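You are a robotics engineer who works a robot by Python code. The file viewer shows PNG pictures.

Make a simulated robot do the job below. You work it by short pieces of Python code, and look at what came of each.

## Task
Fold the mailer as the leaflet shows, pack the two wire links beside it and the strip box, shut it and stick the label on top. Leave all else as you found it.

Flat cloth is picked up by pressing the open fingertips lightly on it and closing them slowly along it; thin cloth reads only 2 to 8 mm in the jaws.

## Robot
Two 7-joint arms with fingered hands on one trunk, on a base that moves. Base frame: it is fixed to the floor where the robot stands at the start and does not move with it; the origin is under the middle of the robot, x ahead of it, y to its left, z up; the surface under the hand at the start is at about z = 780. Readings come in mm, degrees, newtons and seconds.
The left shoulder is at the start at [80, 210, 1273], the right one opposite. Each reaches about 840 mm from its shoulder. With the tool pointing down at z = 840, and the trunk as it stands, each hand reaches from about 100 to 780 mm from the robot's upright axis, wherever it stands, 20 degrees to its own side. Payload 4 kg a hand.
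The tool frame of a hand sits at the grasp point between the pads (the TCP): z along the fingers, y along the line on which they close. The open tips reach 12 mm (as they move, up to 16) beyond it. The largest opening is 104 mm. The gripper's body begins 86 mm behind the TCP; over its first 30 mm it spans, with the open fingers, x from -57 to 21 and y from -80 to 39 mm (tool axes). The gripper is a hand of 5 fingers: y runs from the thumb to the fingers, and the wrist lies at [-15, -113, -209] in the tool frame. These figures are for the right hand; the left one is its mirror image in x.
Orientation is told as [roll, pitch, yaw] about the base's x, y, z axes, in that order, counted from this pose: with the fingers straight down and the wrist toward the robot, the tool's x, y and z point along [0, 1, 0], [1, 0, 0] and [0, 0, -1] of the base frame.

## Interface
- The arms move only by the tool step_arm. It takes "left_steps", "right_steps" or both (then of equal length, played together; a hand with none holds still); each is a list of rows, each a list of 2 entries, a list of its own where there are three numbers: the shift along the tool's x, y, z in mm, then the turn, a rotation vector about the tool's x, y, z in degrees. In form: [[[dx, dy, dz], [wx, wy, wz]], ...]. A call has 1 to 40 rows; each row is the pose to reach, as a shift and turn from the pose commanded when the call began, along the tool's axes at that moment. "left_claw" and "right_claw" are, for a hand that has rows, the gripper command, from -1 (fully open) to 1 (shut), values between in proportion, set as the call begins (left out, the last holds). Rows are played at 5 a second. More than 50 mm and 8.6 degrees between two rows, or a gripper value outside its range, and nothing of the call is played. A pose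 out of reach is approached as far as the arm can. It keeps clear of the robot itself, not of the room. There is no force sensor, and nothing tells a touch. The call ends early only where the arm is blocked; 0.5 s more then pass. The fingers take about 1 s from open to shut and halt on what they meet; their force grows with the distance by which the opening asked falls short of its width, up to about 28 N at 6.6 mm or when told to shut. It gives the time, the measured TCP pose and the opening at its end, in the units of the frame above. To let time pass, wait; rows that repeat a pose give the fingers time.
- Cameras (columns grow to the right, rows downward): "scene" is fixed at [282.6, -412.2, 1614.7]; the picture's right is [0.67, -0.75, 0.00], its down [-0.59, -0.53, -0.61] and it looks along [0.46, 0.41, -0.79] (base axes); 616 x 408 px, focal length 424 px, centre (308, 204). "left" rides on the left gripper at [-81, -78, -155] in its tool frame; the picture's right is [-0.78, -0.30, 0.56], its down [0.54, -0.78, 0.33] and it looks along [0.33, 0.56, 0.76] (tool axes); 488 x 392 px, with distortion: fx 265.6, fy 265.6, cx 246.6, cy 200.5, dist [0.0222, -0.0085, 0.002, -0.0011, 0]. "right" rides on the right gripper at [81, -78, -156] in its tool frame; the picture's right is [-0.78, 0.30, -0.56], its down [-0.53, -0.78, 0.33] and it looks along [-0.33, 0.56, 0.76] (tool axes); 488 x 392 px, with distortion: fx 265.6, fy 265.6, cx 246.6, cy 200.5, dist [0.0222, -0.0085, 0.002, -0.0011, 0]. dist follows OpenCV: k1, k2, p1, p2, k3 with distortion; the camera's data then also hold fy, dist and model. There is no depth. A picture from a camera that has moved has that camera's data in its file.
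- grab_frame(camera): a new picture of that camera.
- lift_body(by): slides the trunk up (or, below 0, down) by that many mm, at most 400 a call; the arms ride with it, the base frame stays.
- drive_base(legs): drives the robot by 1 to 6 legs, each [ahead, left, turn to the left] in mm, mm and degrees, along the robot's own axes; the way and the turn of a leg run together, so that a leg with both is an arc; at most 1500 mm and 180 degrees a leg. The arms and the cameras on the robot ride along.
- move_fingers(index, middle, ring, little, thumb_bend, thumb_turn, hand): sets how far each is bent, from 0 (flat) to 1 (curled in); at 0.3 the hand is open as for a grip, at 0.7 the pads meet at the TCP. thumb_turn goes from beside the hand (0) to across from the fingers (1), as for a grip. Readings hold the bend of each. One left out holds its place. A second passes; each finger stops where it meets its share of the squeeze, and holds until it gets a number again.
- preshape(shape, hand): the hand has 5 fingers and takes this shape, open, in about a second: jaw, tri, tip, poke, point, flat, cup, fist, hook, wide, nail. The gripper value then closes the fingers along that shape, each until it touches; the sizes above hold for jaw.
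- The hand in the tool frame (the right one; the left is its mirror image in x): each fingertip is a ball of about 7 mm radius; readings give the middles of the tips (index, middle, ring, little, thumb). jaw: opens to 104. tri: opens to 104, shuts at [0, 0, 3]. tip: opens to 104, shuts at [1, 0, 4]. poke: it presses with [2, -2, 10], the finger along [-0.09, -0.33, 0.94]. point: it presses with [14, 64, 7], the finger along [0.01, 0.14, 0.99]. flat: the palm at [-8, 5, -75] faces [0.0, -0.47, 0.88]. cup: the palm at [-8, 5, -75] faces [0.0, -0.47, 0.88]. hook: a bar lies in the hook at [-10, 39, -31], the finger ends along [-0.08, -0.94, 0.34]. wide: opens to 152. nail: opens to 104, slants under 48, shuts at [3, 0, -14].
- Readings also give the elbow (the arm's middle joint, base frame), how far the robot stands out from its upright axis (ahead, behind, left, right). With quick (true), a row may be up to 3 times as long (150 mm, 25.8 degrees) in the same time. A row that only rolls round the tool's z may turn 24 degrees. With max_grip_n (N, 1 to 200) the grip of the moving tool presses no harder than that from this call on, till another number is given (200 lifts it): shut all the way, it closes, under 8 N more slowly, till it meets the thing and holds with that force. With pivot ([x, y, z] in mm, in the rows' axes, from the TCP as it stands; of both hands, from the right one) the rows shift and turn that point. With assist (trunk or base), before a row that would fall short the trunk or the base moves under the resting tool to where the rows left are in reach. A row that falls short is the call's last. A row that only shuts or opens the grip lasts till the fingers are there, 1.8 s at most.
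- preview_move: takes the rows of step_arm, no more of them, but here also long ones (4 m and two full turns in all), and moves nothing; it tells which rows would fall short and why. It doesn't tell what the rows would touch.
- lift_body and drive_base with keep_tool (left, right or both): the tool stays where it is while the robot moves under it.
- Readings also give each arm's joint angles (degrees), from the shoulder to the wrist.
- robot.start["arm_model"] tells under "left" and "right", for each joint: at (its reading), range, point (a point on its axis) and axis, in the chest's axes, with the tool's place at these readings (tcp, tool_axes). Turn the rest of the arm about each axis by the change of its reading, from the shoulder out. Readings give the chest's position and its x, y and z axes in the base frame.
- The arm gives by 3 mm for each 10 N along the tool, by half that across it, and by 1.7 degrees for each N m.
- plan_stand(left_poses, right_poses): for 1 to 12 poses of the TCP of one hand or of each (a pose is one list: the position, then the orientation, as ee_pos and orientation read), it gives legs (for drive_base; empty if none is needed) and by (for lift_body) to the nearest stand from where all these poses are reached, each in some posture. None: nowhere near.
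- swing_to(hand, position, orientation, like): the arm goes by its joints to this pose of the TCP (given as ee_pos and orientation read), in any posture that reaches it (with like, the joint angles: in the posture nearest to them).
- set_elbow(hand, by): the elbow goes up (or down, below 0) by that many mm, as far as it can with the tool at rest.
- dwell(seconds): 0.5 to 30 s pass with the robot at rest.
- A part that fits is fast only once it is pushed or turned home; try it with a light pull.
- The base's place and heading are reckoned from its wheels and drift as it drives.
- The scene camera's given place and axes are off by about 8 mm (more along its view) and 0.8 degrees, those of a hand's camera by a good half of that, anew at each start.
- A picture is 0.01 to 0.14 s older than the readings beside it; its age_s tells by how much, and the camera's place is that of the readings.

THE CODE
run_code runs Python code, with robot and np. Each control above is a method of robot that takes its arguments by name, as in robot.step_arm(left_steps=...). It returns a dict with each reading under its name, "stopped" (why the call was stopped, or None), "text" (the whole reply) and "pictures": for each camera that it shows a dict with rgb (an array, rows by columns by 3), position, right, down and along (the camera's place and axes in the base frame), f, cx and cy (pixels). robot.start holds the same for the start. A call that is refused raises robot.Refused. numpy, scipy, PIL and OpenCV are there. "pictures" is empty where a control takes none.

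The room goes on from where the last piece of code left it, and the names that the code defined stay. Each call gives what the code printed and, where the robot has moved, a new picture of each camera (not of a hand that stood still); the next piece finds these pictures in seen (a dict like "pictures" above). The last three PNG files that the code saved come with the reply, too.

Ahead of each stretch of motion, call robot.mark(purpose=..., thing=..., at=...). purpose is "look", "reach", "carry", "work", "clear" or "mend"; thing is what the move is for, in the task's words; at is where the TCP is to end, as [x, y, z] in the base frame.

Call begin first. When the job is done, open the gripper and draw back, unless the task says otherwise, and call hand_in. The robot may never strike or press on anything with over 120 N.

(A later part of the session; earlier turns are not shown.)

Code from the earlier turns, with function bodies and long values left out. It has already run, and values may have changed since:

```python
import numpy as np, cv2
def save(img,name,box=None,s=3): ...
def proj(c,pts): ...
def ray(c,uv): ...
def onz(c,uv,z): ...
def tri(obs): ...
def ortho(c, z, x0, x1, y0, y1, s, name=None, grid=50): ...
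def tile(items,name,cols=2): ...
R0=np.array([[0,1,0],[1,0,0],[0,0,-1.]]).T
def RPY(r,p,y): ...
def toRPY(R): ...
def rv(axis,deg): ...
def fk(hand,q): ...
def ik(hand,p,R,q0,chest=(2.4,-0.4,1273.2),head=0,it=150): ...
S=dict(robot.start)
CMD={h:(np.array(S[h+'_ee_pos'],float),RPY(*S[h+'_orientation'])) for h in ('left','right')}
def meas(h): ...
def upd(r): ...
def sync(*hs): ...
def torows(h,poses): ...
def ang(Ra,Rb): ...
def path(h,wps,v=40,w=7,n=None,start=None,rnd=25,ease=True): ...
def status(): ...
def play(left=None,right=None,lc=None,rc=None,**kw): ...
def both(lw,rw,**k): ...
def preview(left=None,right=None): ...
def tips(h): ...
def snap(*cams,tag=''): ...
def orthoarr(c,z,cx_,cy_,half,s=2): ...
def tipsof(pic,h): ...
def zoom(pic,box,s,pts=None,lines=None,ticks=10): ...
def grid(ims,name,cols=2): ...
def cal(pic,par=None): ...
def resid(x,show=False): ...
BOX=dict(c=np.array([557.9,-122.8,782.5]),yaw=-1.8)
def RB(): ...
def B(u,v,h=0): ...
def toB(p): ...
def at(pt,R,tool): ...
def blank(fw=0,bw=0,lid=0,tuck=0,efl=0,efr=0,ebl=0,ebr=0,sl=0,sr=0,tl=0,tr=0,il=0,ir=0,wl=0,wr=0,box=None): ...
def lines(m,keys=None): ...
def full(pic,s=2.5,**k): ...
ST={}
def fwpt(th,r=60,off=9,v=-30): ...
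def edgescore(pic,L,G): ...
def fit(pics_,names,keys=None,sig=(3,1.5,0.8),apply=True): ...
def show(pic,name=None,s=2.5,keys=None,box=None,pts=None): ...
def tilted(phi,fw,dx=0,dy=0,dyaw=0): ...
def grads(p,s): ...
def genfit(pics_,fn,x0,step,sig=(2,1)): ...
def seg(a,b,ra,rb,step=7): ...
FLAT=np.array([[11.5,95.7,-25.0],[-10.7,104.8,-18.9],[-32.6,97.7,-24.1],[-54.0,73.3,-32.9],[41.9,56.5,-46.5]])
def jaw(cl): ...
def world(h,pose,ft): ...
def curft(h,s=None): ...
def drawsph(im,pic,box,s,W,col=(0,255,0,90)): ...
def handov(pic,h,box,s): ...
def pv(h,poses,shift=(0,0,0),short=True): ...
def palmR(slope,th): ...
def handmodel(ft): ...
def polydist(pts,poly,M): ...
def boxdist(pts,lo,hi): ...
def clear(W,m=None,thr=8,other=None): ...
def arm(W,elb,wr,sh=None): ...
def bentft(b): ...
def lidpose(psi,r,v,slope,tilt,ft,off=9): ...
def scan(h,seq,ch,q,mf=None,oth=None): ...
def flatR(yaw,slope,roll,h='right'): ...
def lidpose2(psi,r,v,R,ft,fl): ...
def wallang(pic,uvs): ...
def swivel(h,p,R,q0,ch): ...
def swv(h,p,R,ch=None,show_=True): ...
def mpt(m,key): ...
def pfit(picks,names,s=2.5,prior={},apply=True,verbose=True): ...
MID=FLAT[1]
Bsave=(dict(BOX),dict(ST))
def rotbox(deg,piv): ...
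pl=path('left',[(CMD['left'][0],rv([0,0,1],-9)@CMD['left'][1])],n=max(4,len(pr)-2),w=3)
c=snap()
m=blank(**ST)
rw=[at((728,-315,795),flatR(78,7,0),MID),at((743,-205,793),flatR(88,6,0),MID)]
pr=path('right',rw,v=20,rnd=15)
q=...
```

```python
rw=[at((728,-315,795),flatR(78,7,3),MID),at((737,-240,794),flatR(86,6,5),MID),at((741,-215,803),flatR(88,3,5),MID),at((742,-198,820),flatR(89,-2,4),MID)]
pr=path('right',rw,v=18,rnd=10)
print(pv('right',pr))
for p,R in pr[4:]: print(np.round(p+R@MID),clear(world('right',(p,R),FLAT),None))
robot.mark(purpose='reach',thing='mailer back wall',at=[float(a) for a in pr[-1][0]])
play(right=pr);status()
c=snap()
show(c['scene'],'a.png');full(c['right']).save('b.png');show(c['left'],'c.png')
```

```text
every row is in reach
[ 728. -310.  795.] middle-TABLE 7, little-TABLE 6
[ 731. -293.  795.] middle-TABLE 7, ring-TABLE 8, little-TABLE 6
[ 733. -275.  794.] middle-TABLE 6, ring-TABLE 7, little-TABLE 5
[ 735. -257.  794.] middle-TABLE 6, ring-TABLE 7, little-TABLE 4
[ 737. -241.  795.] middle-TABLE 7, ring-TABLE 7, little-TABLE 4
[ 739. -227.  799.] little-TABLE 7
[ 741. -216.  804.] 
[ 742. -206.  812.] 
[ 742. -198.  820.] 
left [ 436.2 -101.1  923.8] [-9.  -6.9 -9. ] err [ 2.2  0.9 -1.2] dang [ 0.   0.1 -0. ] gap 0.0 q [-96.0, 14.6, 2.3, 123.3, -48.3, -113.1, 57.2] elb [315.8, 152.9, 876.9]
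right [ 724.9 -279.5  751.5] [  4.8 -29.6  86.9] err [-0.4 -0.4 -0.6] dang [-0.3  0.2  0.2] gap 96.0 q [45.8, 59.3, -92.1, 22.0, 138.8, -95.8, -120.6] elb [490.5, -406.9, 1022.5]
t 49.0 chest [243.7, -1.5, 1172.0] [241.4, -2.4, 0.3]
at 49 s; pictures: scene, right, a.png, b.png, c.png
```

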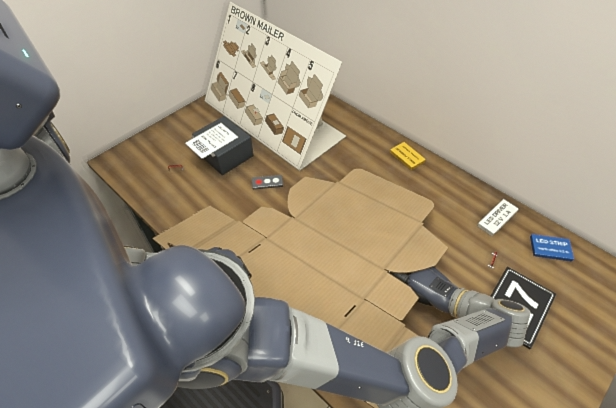

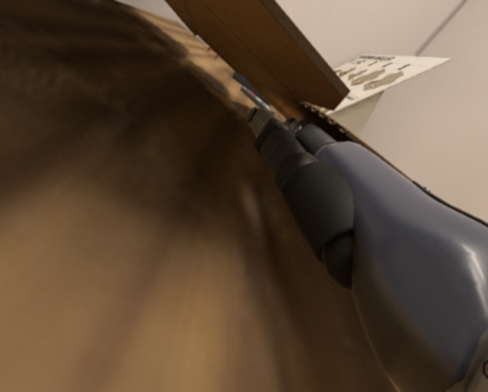

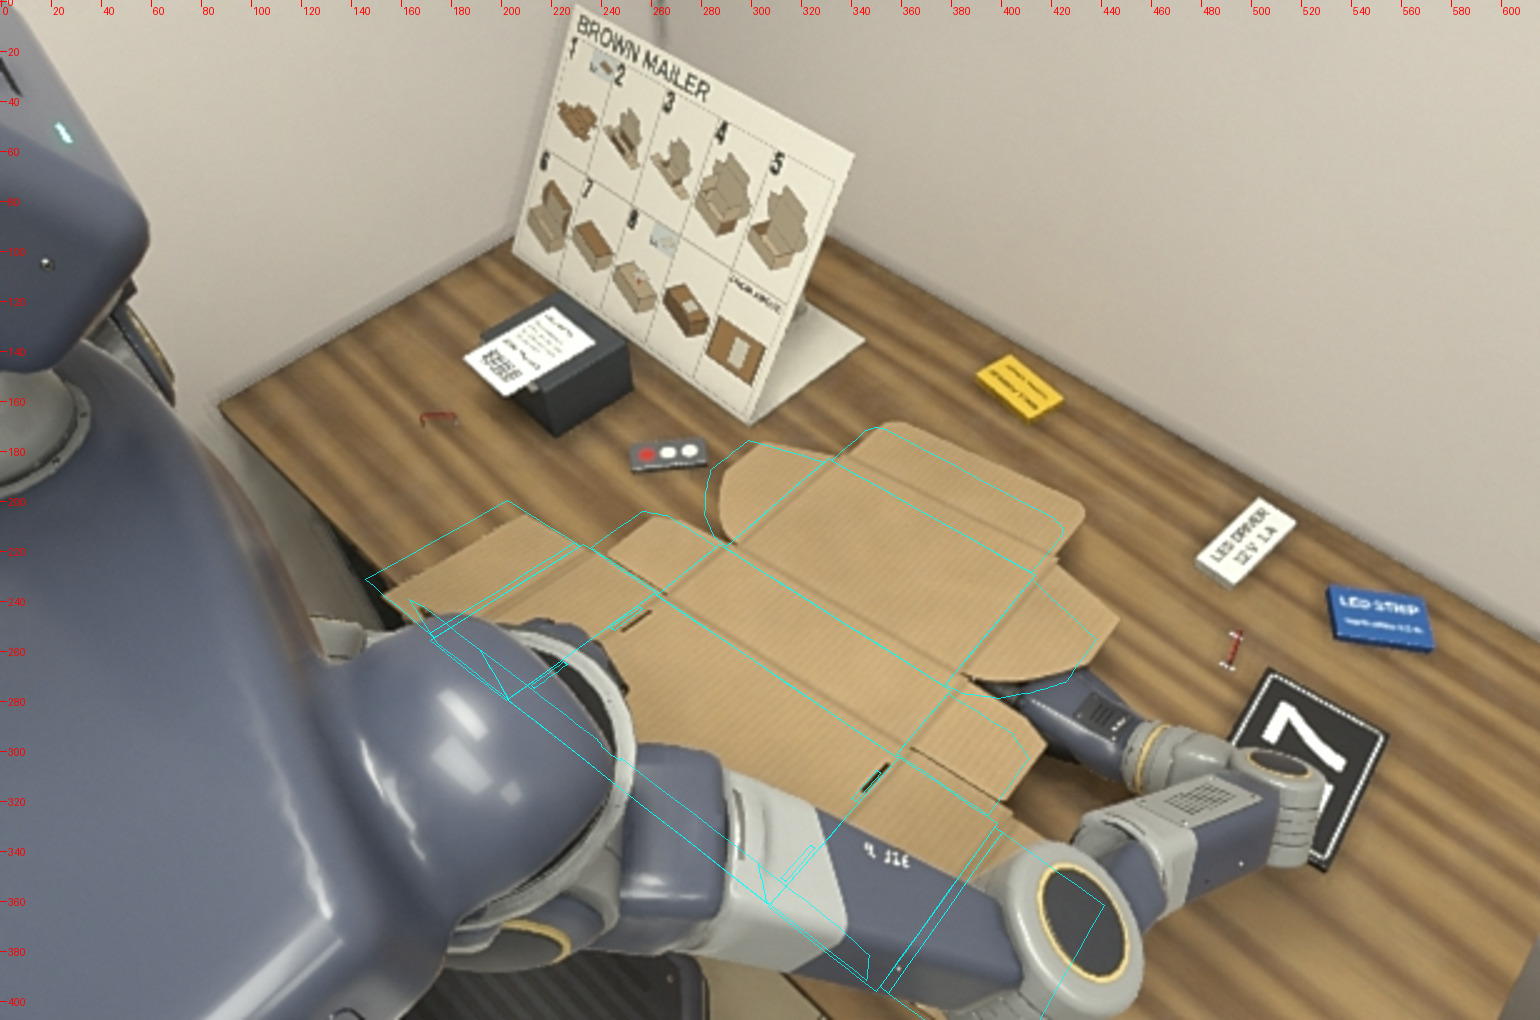

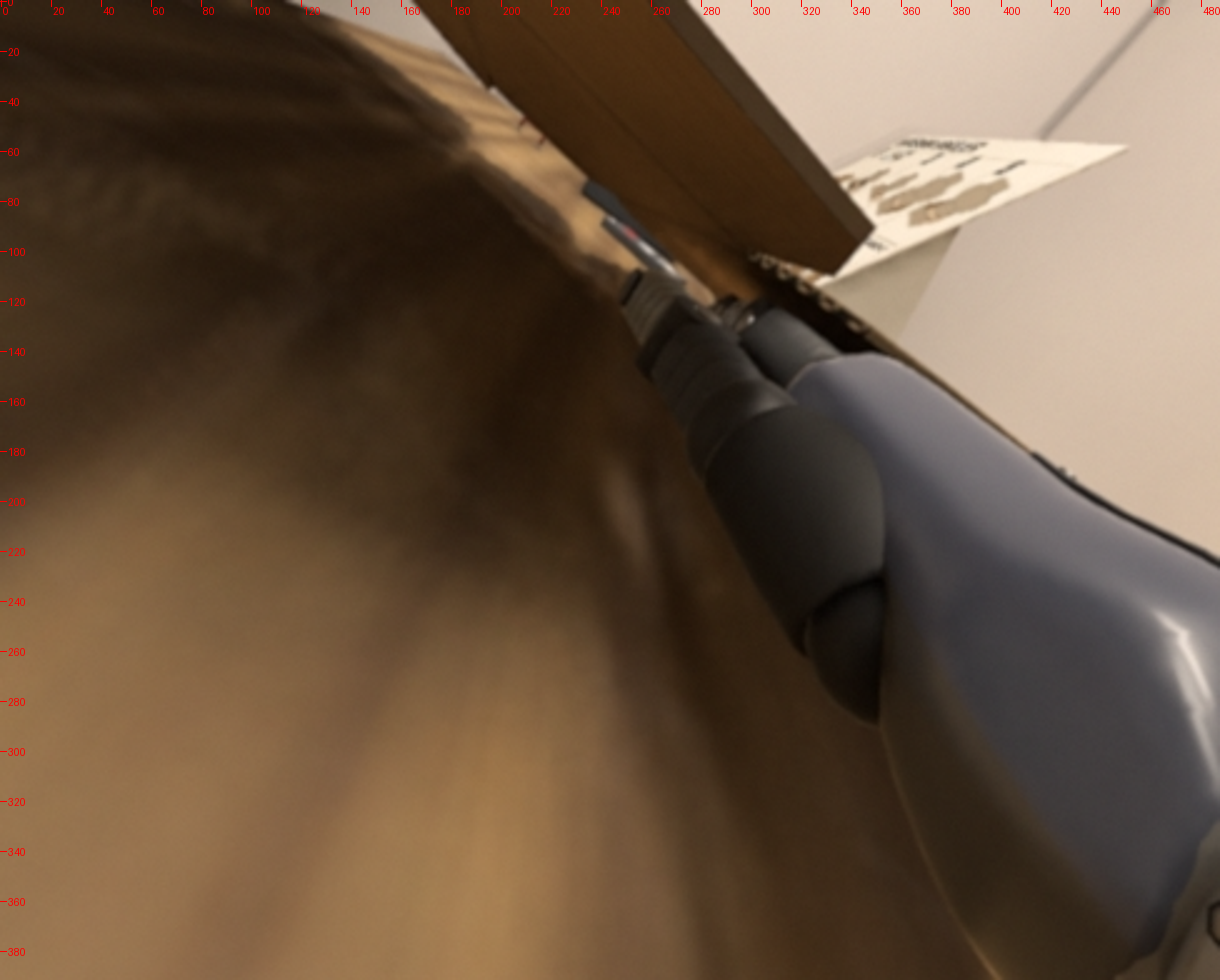

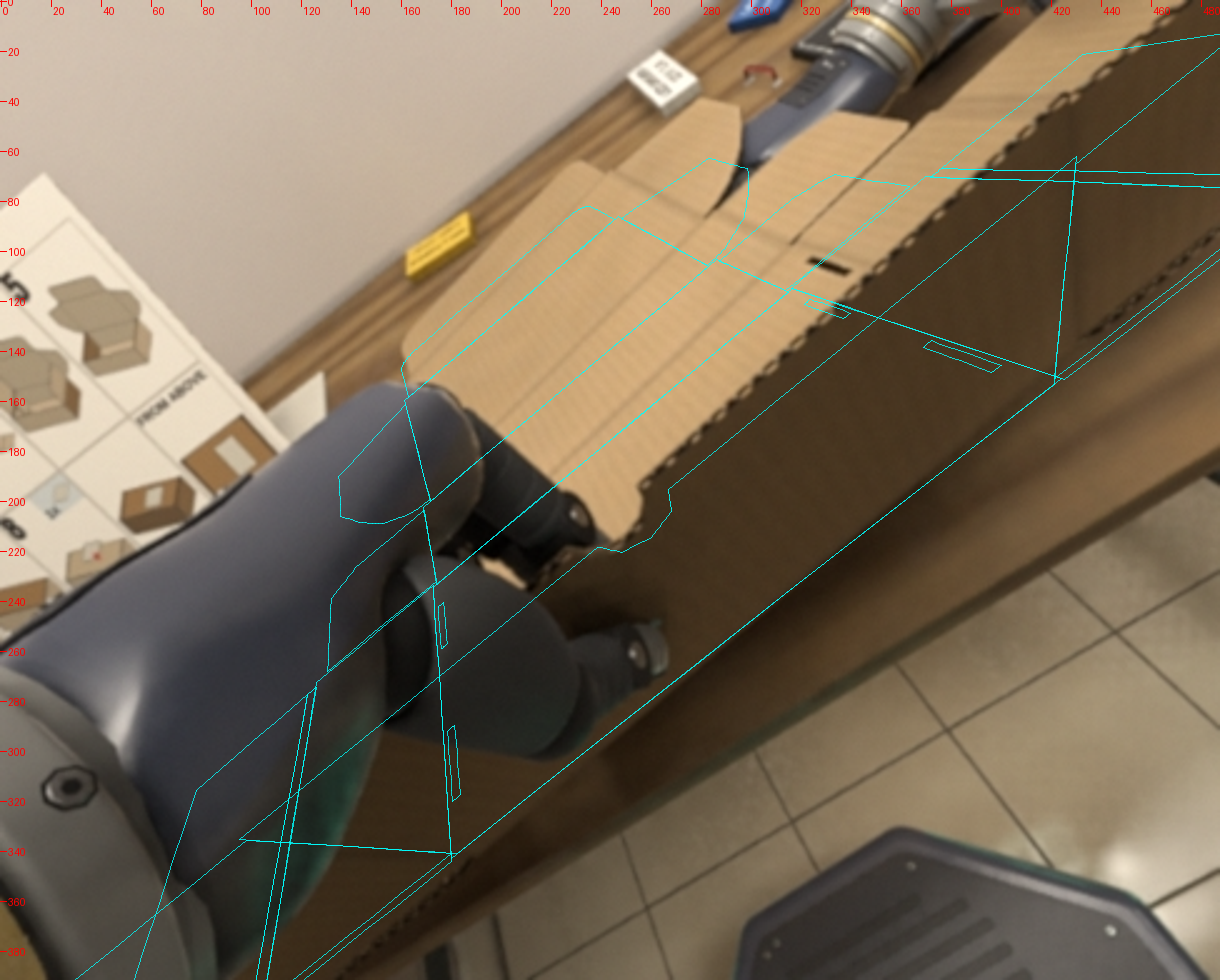

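```python
BOX.update(c=np.array([518.,-126,782.5]),yaw=0,tilt=(0,0));ST.clear();ST['fw']=75
def mind(W,m,keys,parts=None):
    A=np.vstack([v for k,v in W.items() if parts is None or k in parts])
    return min((polydist(A[:,:3],m[n],m['_'+n])-A[:,3]-1.5).min() for n in keys)
def sidedist(W,m):
    # signed clearance in front of the overbent back wall / lid
    A=np.vstack(list(W.values()));best=1e9
    for n in ('bw','lid','tuck','wl','ebl'):
        d=polydist(A[:,:3],m[n],m['_'+n]);Mi=np.linalg.inv(m['_'+n]);z=(A[:,:3]@Mi[:3,:3].T+Mi[:3,3])[:,2]
        inside=np.abs(d-np.abs(z))<1e-6
        best=min(best,(np.where(inside,z,d)-A[:,3]-1.5).min())
    return best
mo=blank(fw=75,bw=130,lid=8)
ft=jaw(0.75);rng=np.random.default_rng(0);res=[]
def pinpose(yaw,pit,rol,u,v):
    R=rv([0,0,1],yaw)@rv([0,1,0],-pit)@rv([1,0,0],rol)@R0
    t=(ft*[-1,1,1])@R.T;i=t[:,2].argmin()
    return (B(u,v,8.5)-t[i],R),i
for k in range(2500):
    x=rng.uniform([-110,-10,-35,-35,10],[-20,50,45,10,95])
    pose,i=pinpose(*x);W=world('left',pose,ft)
    a=sidedist(W,mo);b=mind(W,mo,['fw','efl']);t=min((v[:,2]-v[:,3]).min() for kk,v in W.items() if kk in('palm','wrist','cam'))-784
    res.append((min(a,b+3,t-5),a,b,t,i,*x))
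res.sort(key=lambda r:-r[0])
for r in res[:14]: print(np.round(r))
print()
for r in [r for r in res if r[8]>-12][:8]: print(np.round(r))
```

```text
[  3.   3.   2.  52.   2. -26.  15. -26. -16.  44.]
[   3.    5.    3.    8.    4. -108.   37.   38.  -32.   93.]
[  3.   3.   4.  48.   4. -99.  21.  33. -31.  87.]
[  3.   9.  -0.  55.   2. -21.  13. -22. -24.  30.]
[  3.   3.   1.  52.   2. -21.  14. -27. -15.  92.]
[  3.   8.  -0.  50.   2. -30.  16. -29. -25.  91.]
[  1.   6.  -2.  54.   2. -25.  16. -24. -18.  43.]
[   1.    1.    8.   13.    4. -107.   40.   34.  -32.   82.]
[  0.   6.  -3.  50.   0. -83.  -2.  40. -26.  78.]
[  0.   0.  -0.  57.   2. -32.  11. -21. -28.  89.]
[  0.   6.  -3.  51.   0. -89.   6.  39. -27.  77.]
[ -0.  -0.  -3.  45.   0. -38.  -7.  44. -29.  19.]
[ -1.  -1.   5.  62.   4. -86.  14.  30. -32.  74.]
[ -1.  -1.  -4.  63.   4. -71.  18.  29. -34.  44.]

[ -4.  -4.   6.  47.   0. -85.   1.  44.  -4.  47.]
[ -4.  -4.   6.  44.   2. -35.  23. -35.  -2.  41.]
[ -5.  -5.  10.  47.   4. -95.  14.  38. -10.  59.]
[ -5.  -5.  -8.  34.   0. -76.  10.  45.   0.  51.]
[ -5.  -5.  10.  48.   0. -85.  -1.  43.  -4.  87.]
[ -7.  -7.  14.  51.   2. -22.  12. -28.  -5.  71.]
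[ -7.  -7.  -3.   9.   4. -97.  38.  37. -10.  90.]
[ -7.  -7.  -2.  45.   4. -76.  10.  40.  -8.  84.]
at 49 s; pictures: none, as the robot has not moved
```

```python
pin,i=pinpose(-26,15,-26,-13,44);print(pin[0],toRPY(pin[1]),swv('left',*pin))
print(pv('left',[((423,-101,826),RPY(0,-10,0)),((430,-100,890),RPY(-8,-10,-8)),(pin[0]+[0,0,70],pin[1]),pin]))
pin2,i=pinpose(-99,21,33,-28,87);print(swv('left',*pin2));print(pv('left',[((423,-101,826),RPY(0,-10,0)),((430,-100,890),RPY(-8,-10,-8)),(pin2[0]+[0,0,70],pin2[1]),pin2]))
pl=path('left',[((424,-101,870),RPY(-4,-8,-4)),((423,-101,826),RPY(0,-11,0))],v=15,w=4)
robot.mark(purpose='carry',thing='mailer',at=[423,-101,826])
play(left=pl);status()
c=snap()
full(c['scene']).save('a.png');full(c['right']).save('b.png');full(c['left']).save('c.png')
```

```text
[478.96 -96.42 798.73] [-26. -15. -26.] D=276 -30:[153, 258, 927] q6=37 | 0:[263, 339, 907] q6=42 | 20:[352, 364, 916] q6=49 | 40:[441, 362, 942] q6=58 | 60:[519, 333, 983] q6=66 | 80:[577, 280, 1032] q6=74 | 100:[609, 210, 1085] q6=81
every row is in reach
D=271 -30:[121, 200, 948] q6=59 | 0:[181, 324, 932] q6=38 | 20:[250, 386, 939] q6=26 | 40:[334, 422, 960] q6=19 | 60:[421, 428, 991] q6=23 | 80:[502, 402, 1030] q6=35 | 100:[567, 349, 1071] q6=49
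every row is in reach
left [ 425.3 -100.6  826.3] [  0.  -11.2  -0.1] err [2.3 0.4 0.3] dang [-0.  -0.2 -0.1] gap 0.0 q [-95.1, 9.5, -5.2, 103.5, -51.6, -112.5, 78.7] elb [319.9, 180.2, 873.5]
right [ 725.  -279.7  751.3] [  4.7 -29.6  86.9] err [-0.3 -0.6 -0.8] dang [-0.3  0.1  0.1] gap 96.0 q [45.7, 59.3, -92.1, 21.7, 138.8, -95.8, -120.8] elb [486.8, -407.4, 1020.9]
t 51.1 chest [245.1, -3.1, 1173.9] [241.4, -2.4, 0.3]
at 51 s; pictures: scene, left, a.png, b.png, c.png
```

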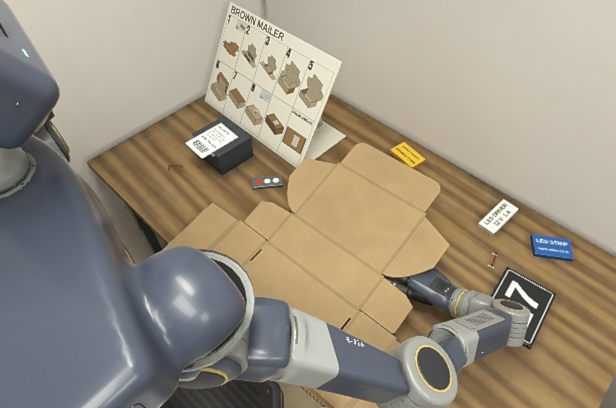

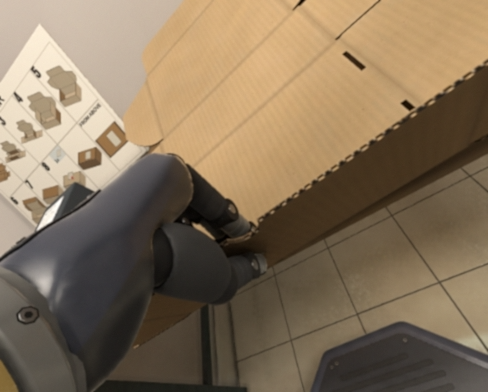

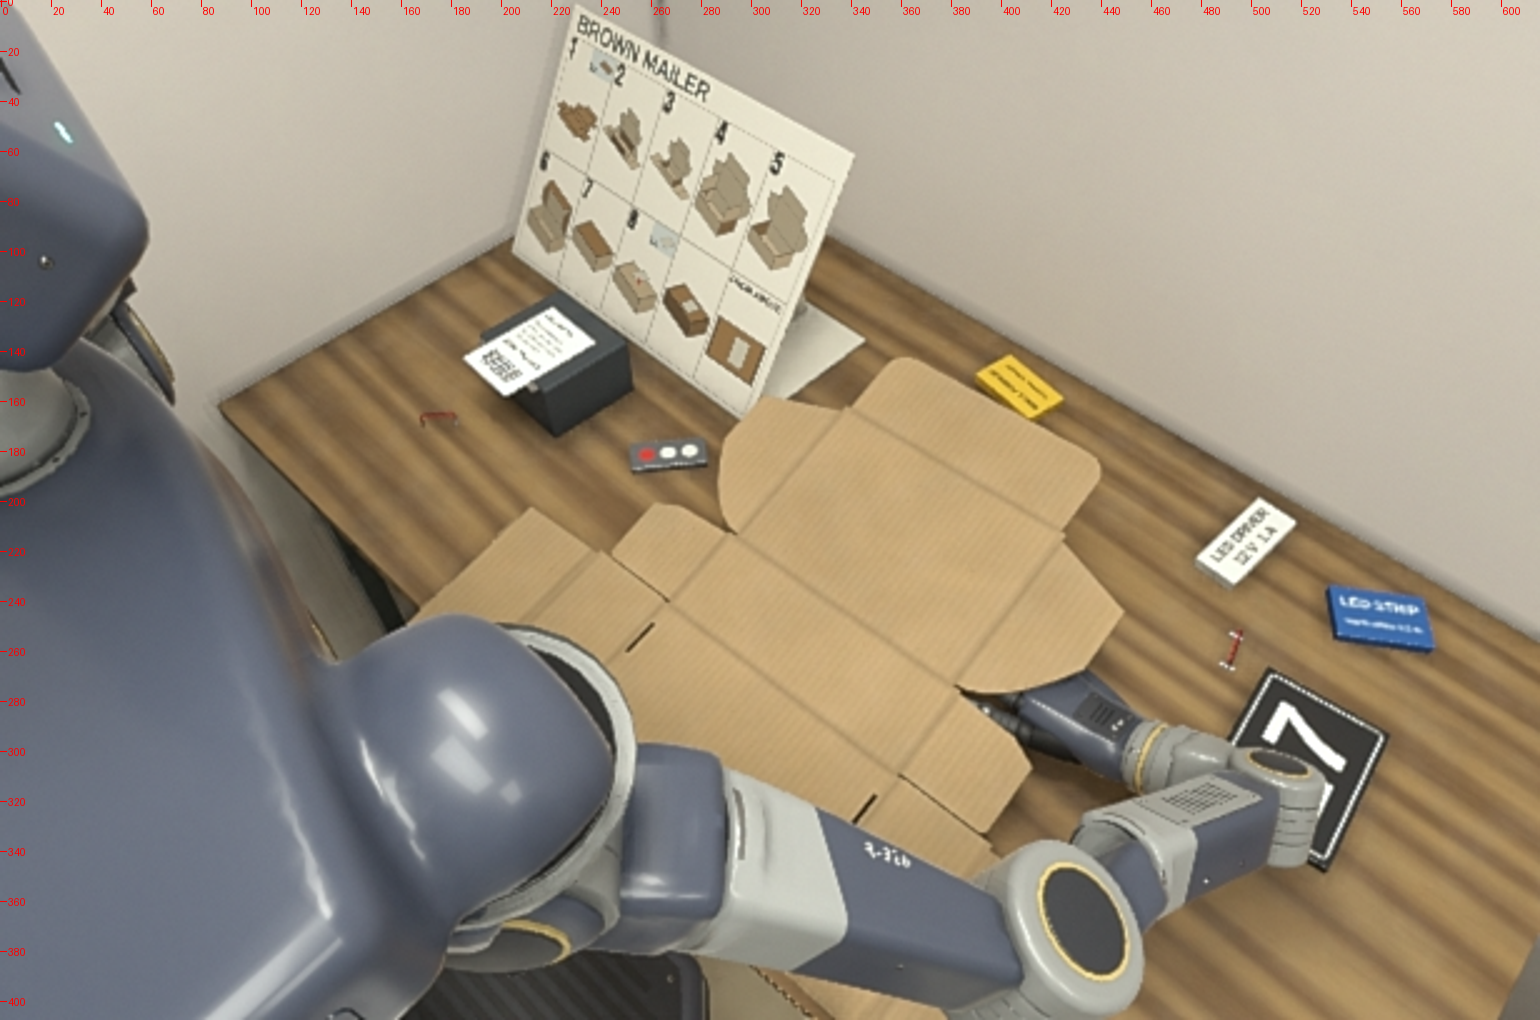

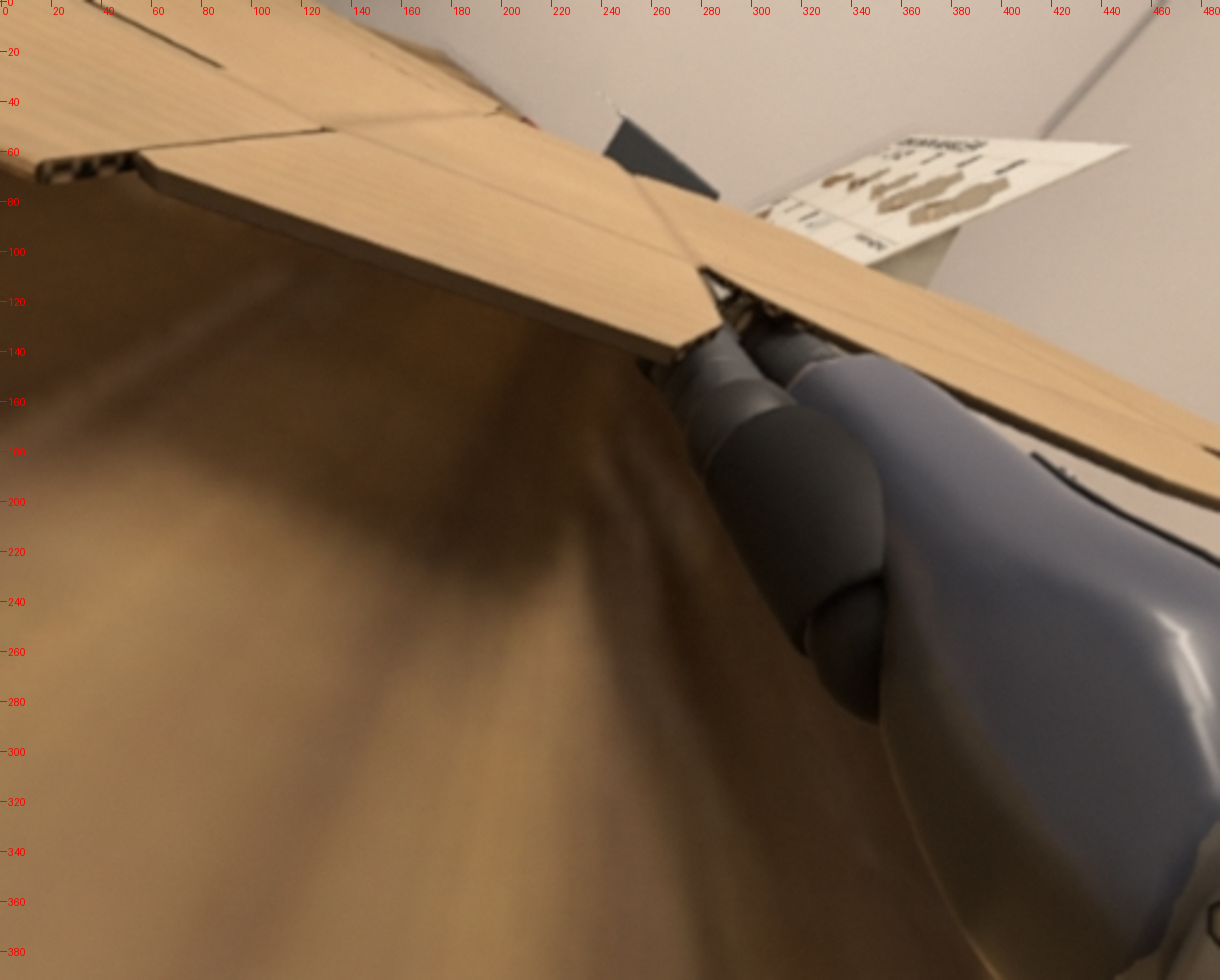

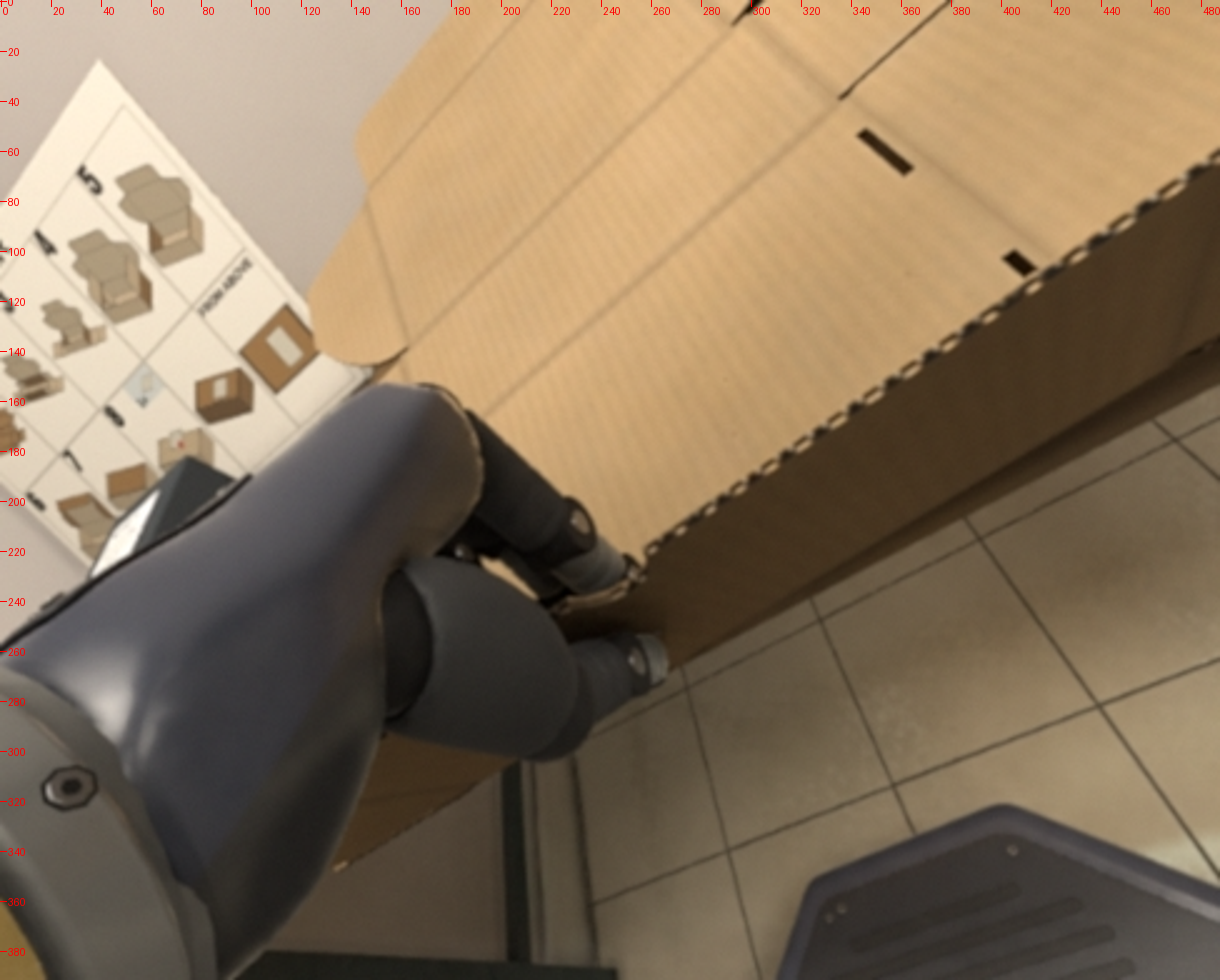

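```python
BOX.update(c=np.array([518.,-126,798]),yaw=0,tilt=(0,-10));ST.clear();ST['fw']=80
pfit([(c['scene'],{('wr',5):(1124,612),('wr',4):(1089,669),('wl',5):(763,397),('ebr',2):(1031,768),('ebr',1):(987,834),('ebr',0):(900,775),('ebl',0):(668,601),('ebl',2):(655,503),('lid',1):(1062,537),('lid',2):(846,408),('lid',0):(956,686),('lid',3):(738,534),('il',2):(531,507),'slot11':(640,637)}),
(c['left'],{('ebr',0):(841,97),'slot-11':(885,152),('lid',0):(735,24),('lid',3):(407,348),('lid',2):(366,192),('fw',0):(1172,362),('fw',2):(648,553)}),
(c['right'],{('ebr',2):(678,352),('ebr',1):(135,158),('lid',0):(700,266),'slot-11':(160,36)})],
['x','y','z','yaw','rx','ry','fw','bw','lid','sl','wr','ebr'],prior={'wr':4,'ebr':2})
m=blank(**ST)
for k in ('base','bw','lid','wr','ebr','ir','il','wl','fw'): print(k,m[k][:-1].round(0).tolist())
show(c['scene'],'a.png');show(c['left'],'b.png')
```

```text
c [ 522.56 -122.79  798.06] yaw 1.0 tilt [-0.8 -8.6] {'fw': 78.5, 'bw': 6.7, 'lid': -0.4, 'sl': -0.0, 'wr': 1.0, 'ebr': 1.6}
rms 2.17 [('left', ('ebr', 0), [-3.0, 1.4]), ('left', ('fw', 0), [-7.8, -0.0]), ('right', ('ebr', 2), [7.7, 0.2]), ('right', 'slot-11', [-8.3, -0.4])]
base [[440.0, -255.0, 787.0], [435.0, 6.0, 783.0], [605.0, 9.0, 809.0], [610.0, -252.0, 813.0]]
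bw [[610.0, -249.0, 813.0], [695.0, -247.0, 836.0], [691.0, 8.0, 832.0], [605.0, 7.0, 809.0]]
lid [[695.0, -241.0, 836.0], [857.0, -237.0, 879.0], [853.0, 5.0, 876.0], [691.0, 2.0, 833.0]]
wr [[697.0, -241.0, 837.0], [699.0, -257.0, 838.0], [715.0, -282.0, 843.0], [739.0, -302.0, 850.0], [767.0, -318.0, 857.0], [826.0, -317.0, 873.0], [851.0, -237.0, 878.0]]
ebr [[613.0, -249.0, 814.0], [614.0, -333.0, 817.0], [680.0, -331.0, 835.0], [691.0, -309.0, 838.0], [691.0, -247.0, 835.0]]
ir [[444.0, -351.0, 789.0], [449.0, -438.0, 791.0], [607.0, -435.0, 815.0], [608.0, -348.0, 814.0]]
il [[437.0, 102.0, 782.0], [438.0, 189.0, 781.0], [596.0, 192.0, 805.0], [601.0, 106.0, 807.0]]
wl [[693.0, 2.0, 833.0], [695.0, 18.0, 833.0], [710.0, 44.0, 837.0], [733.0, 65.0, 843.0], [760.0, 82.0, 850.0], [820.0, 84.0, 866.0], [846.0, 5.0, 874.0]]
fw [[440.0, -252.0, 787.0], [410.0, -251.0, 868.0], [408.0, -135.0, 866.0], [411.0, -132.0, 858.0], [412.0, -124.0, 856.0], [410.0, -116.0, 858.0], [408.0, -113.0, 866.0], [406.0, 4.0, 864.0], [435.0, 3.0, 783.0]]
at 51 s; pictures: a.png, b.png
```

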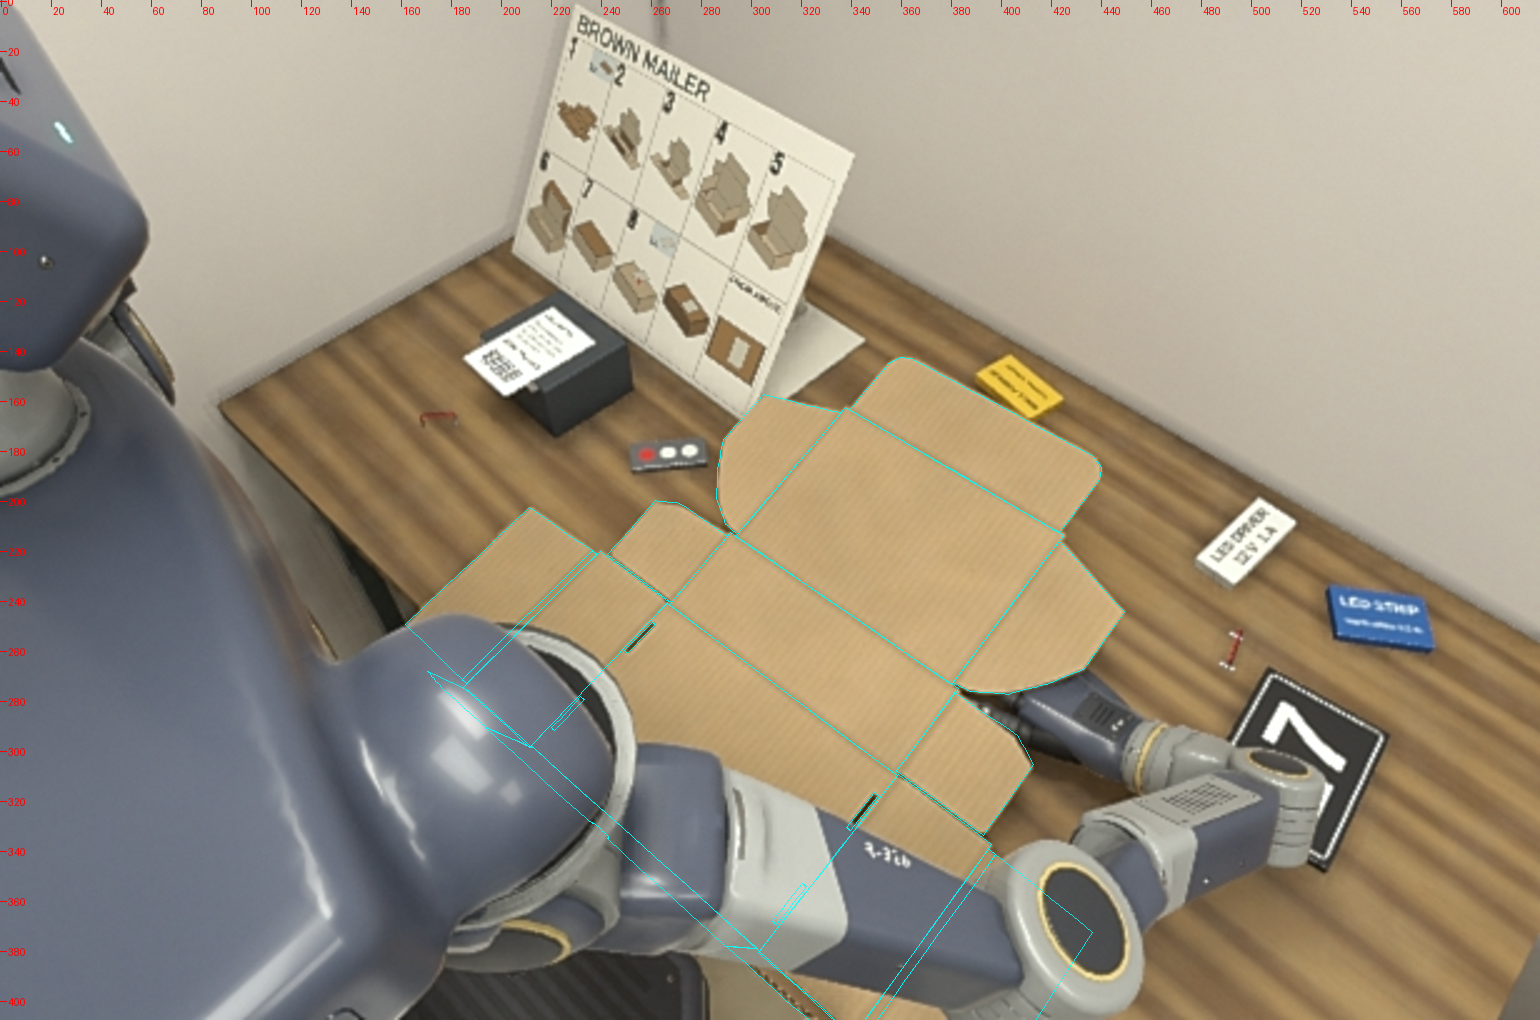

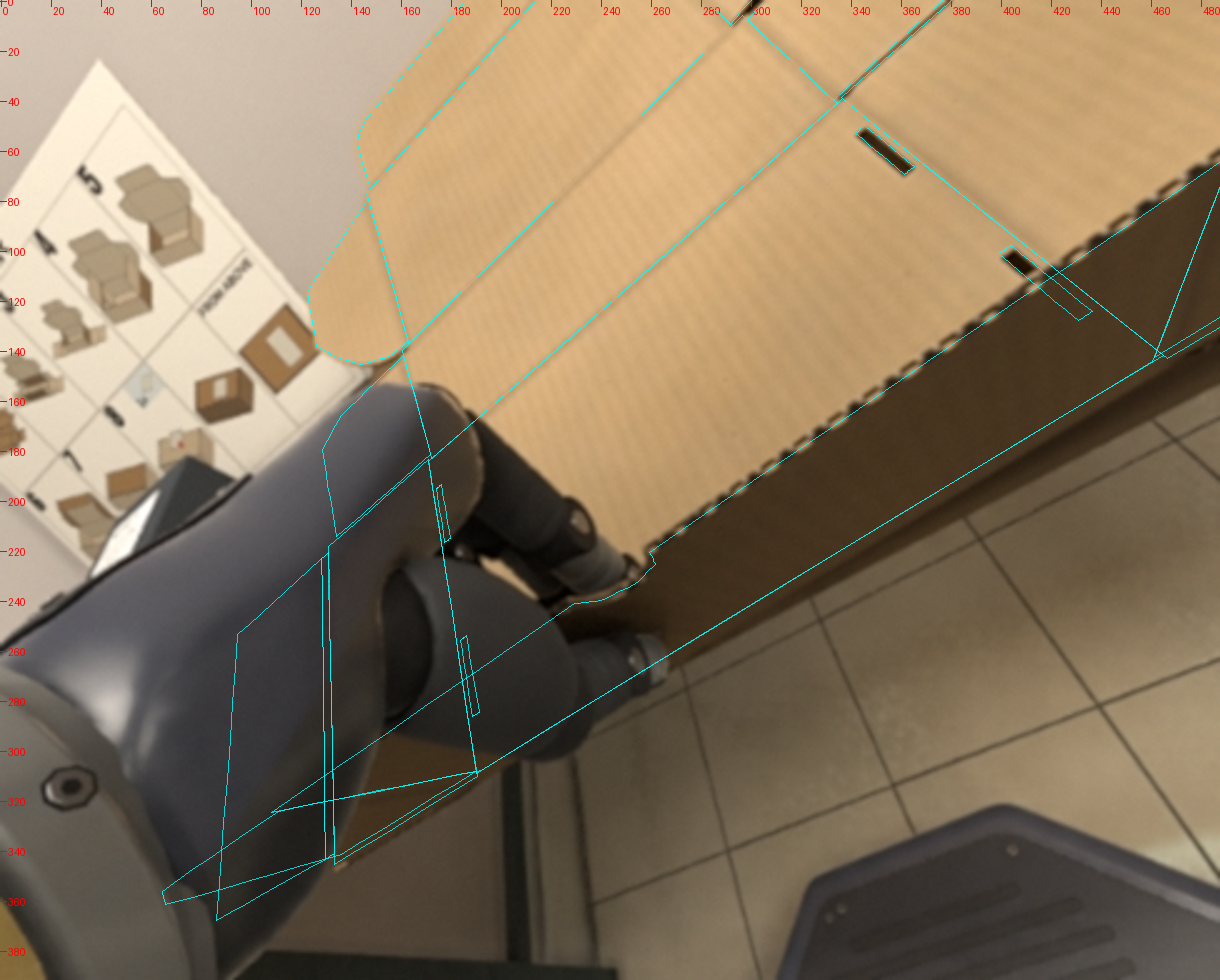

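```python
BOX.update(c=np.array([523.,-123,782.5]),yaw=1,tilt=(0,0));ST.clear();ST['fw']=75
ft=jaw(0.75)
pin,i=pinpose(-26,15,-26,-12,40)
robot.mark(purpose='reach',thing='mailer base',at=[float(a) for a in pin[0]])
p0=CMD['left'][0]
pl=[(p0,CMD['left'][1])]*2+path('left',[(p0+[-10,0,40],RPY(0,-12,0)),(p0+[-12,0,72],RPY(-6,-13,-6)),(pin[0]+[-5,0,105],RPY(-20,-15,-20))],v=25,rnd=12)
for p,R in pl: print(np.round(toB(p)),clear(world('left',(p,R),jaw(0.3)),m,thr=4))
print(pv('left',pl))
```

```text
[-100.   24.   44.] 
[-100.   24.   44.] 
[-103.   24.   59.] 
[-108.   24.   76.] 
[-110.   24.   96.] 
[-108.   24.  114.] 
[-90.  25. 117.] 
[-72.  25. 119.] 
[-57.  26. 120.] 
[-43.  26. 121.] 
every row is in reach
at 51 s; pictures: scene
```

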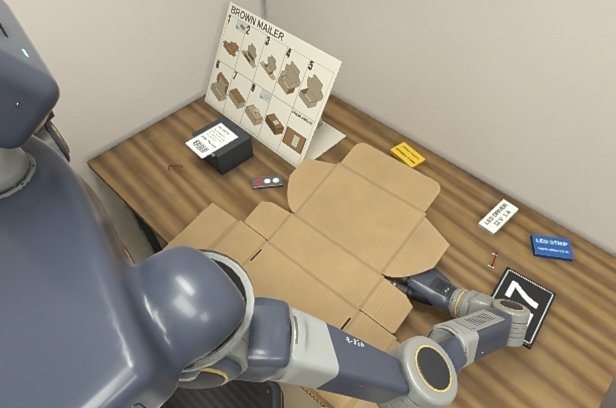

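```python
play(left=pl,lc=0.3);status()
c=snap()
full(c['scene']).save('a.png');full(c['left']).save('b.png');full(c['right']).save('c.png')
```

```text
left [483.2 -97.2 903. ] [-20.1 -14.9 -19.8] err [ 3.9  0.4 -0.7] dang [-0.1  0.1  0.2] gap 36.0 q [-82.0, -8.8, 4.2, 131.6, -31.0, -76.6, 56.4] elb [310.4, 272.7, 877.8]
right [ 724.9 -279.7  751.4] [  4.8 -29.6  86.9] err [-0.4 -0.6 -0.7] dang [-0.3  0.2  0.2] gap 96.0 q [45.8, 59.3, -92.2, 21.8, 138.8, -95.8, -120.8] elb [486.8, -407.4, 1020.9]
t 54.7 chest [244.5, -2.3, 1172.9] [241.4, -2.4, 0.3]
at 55 s; pictures: scene, left, a.png, b.png, c.png
```

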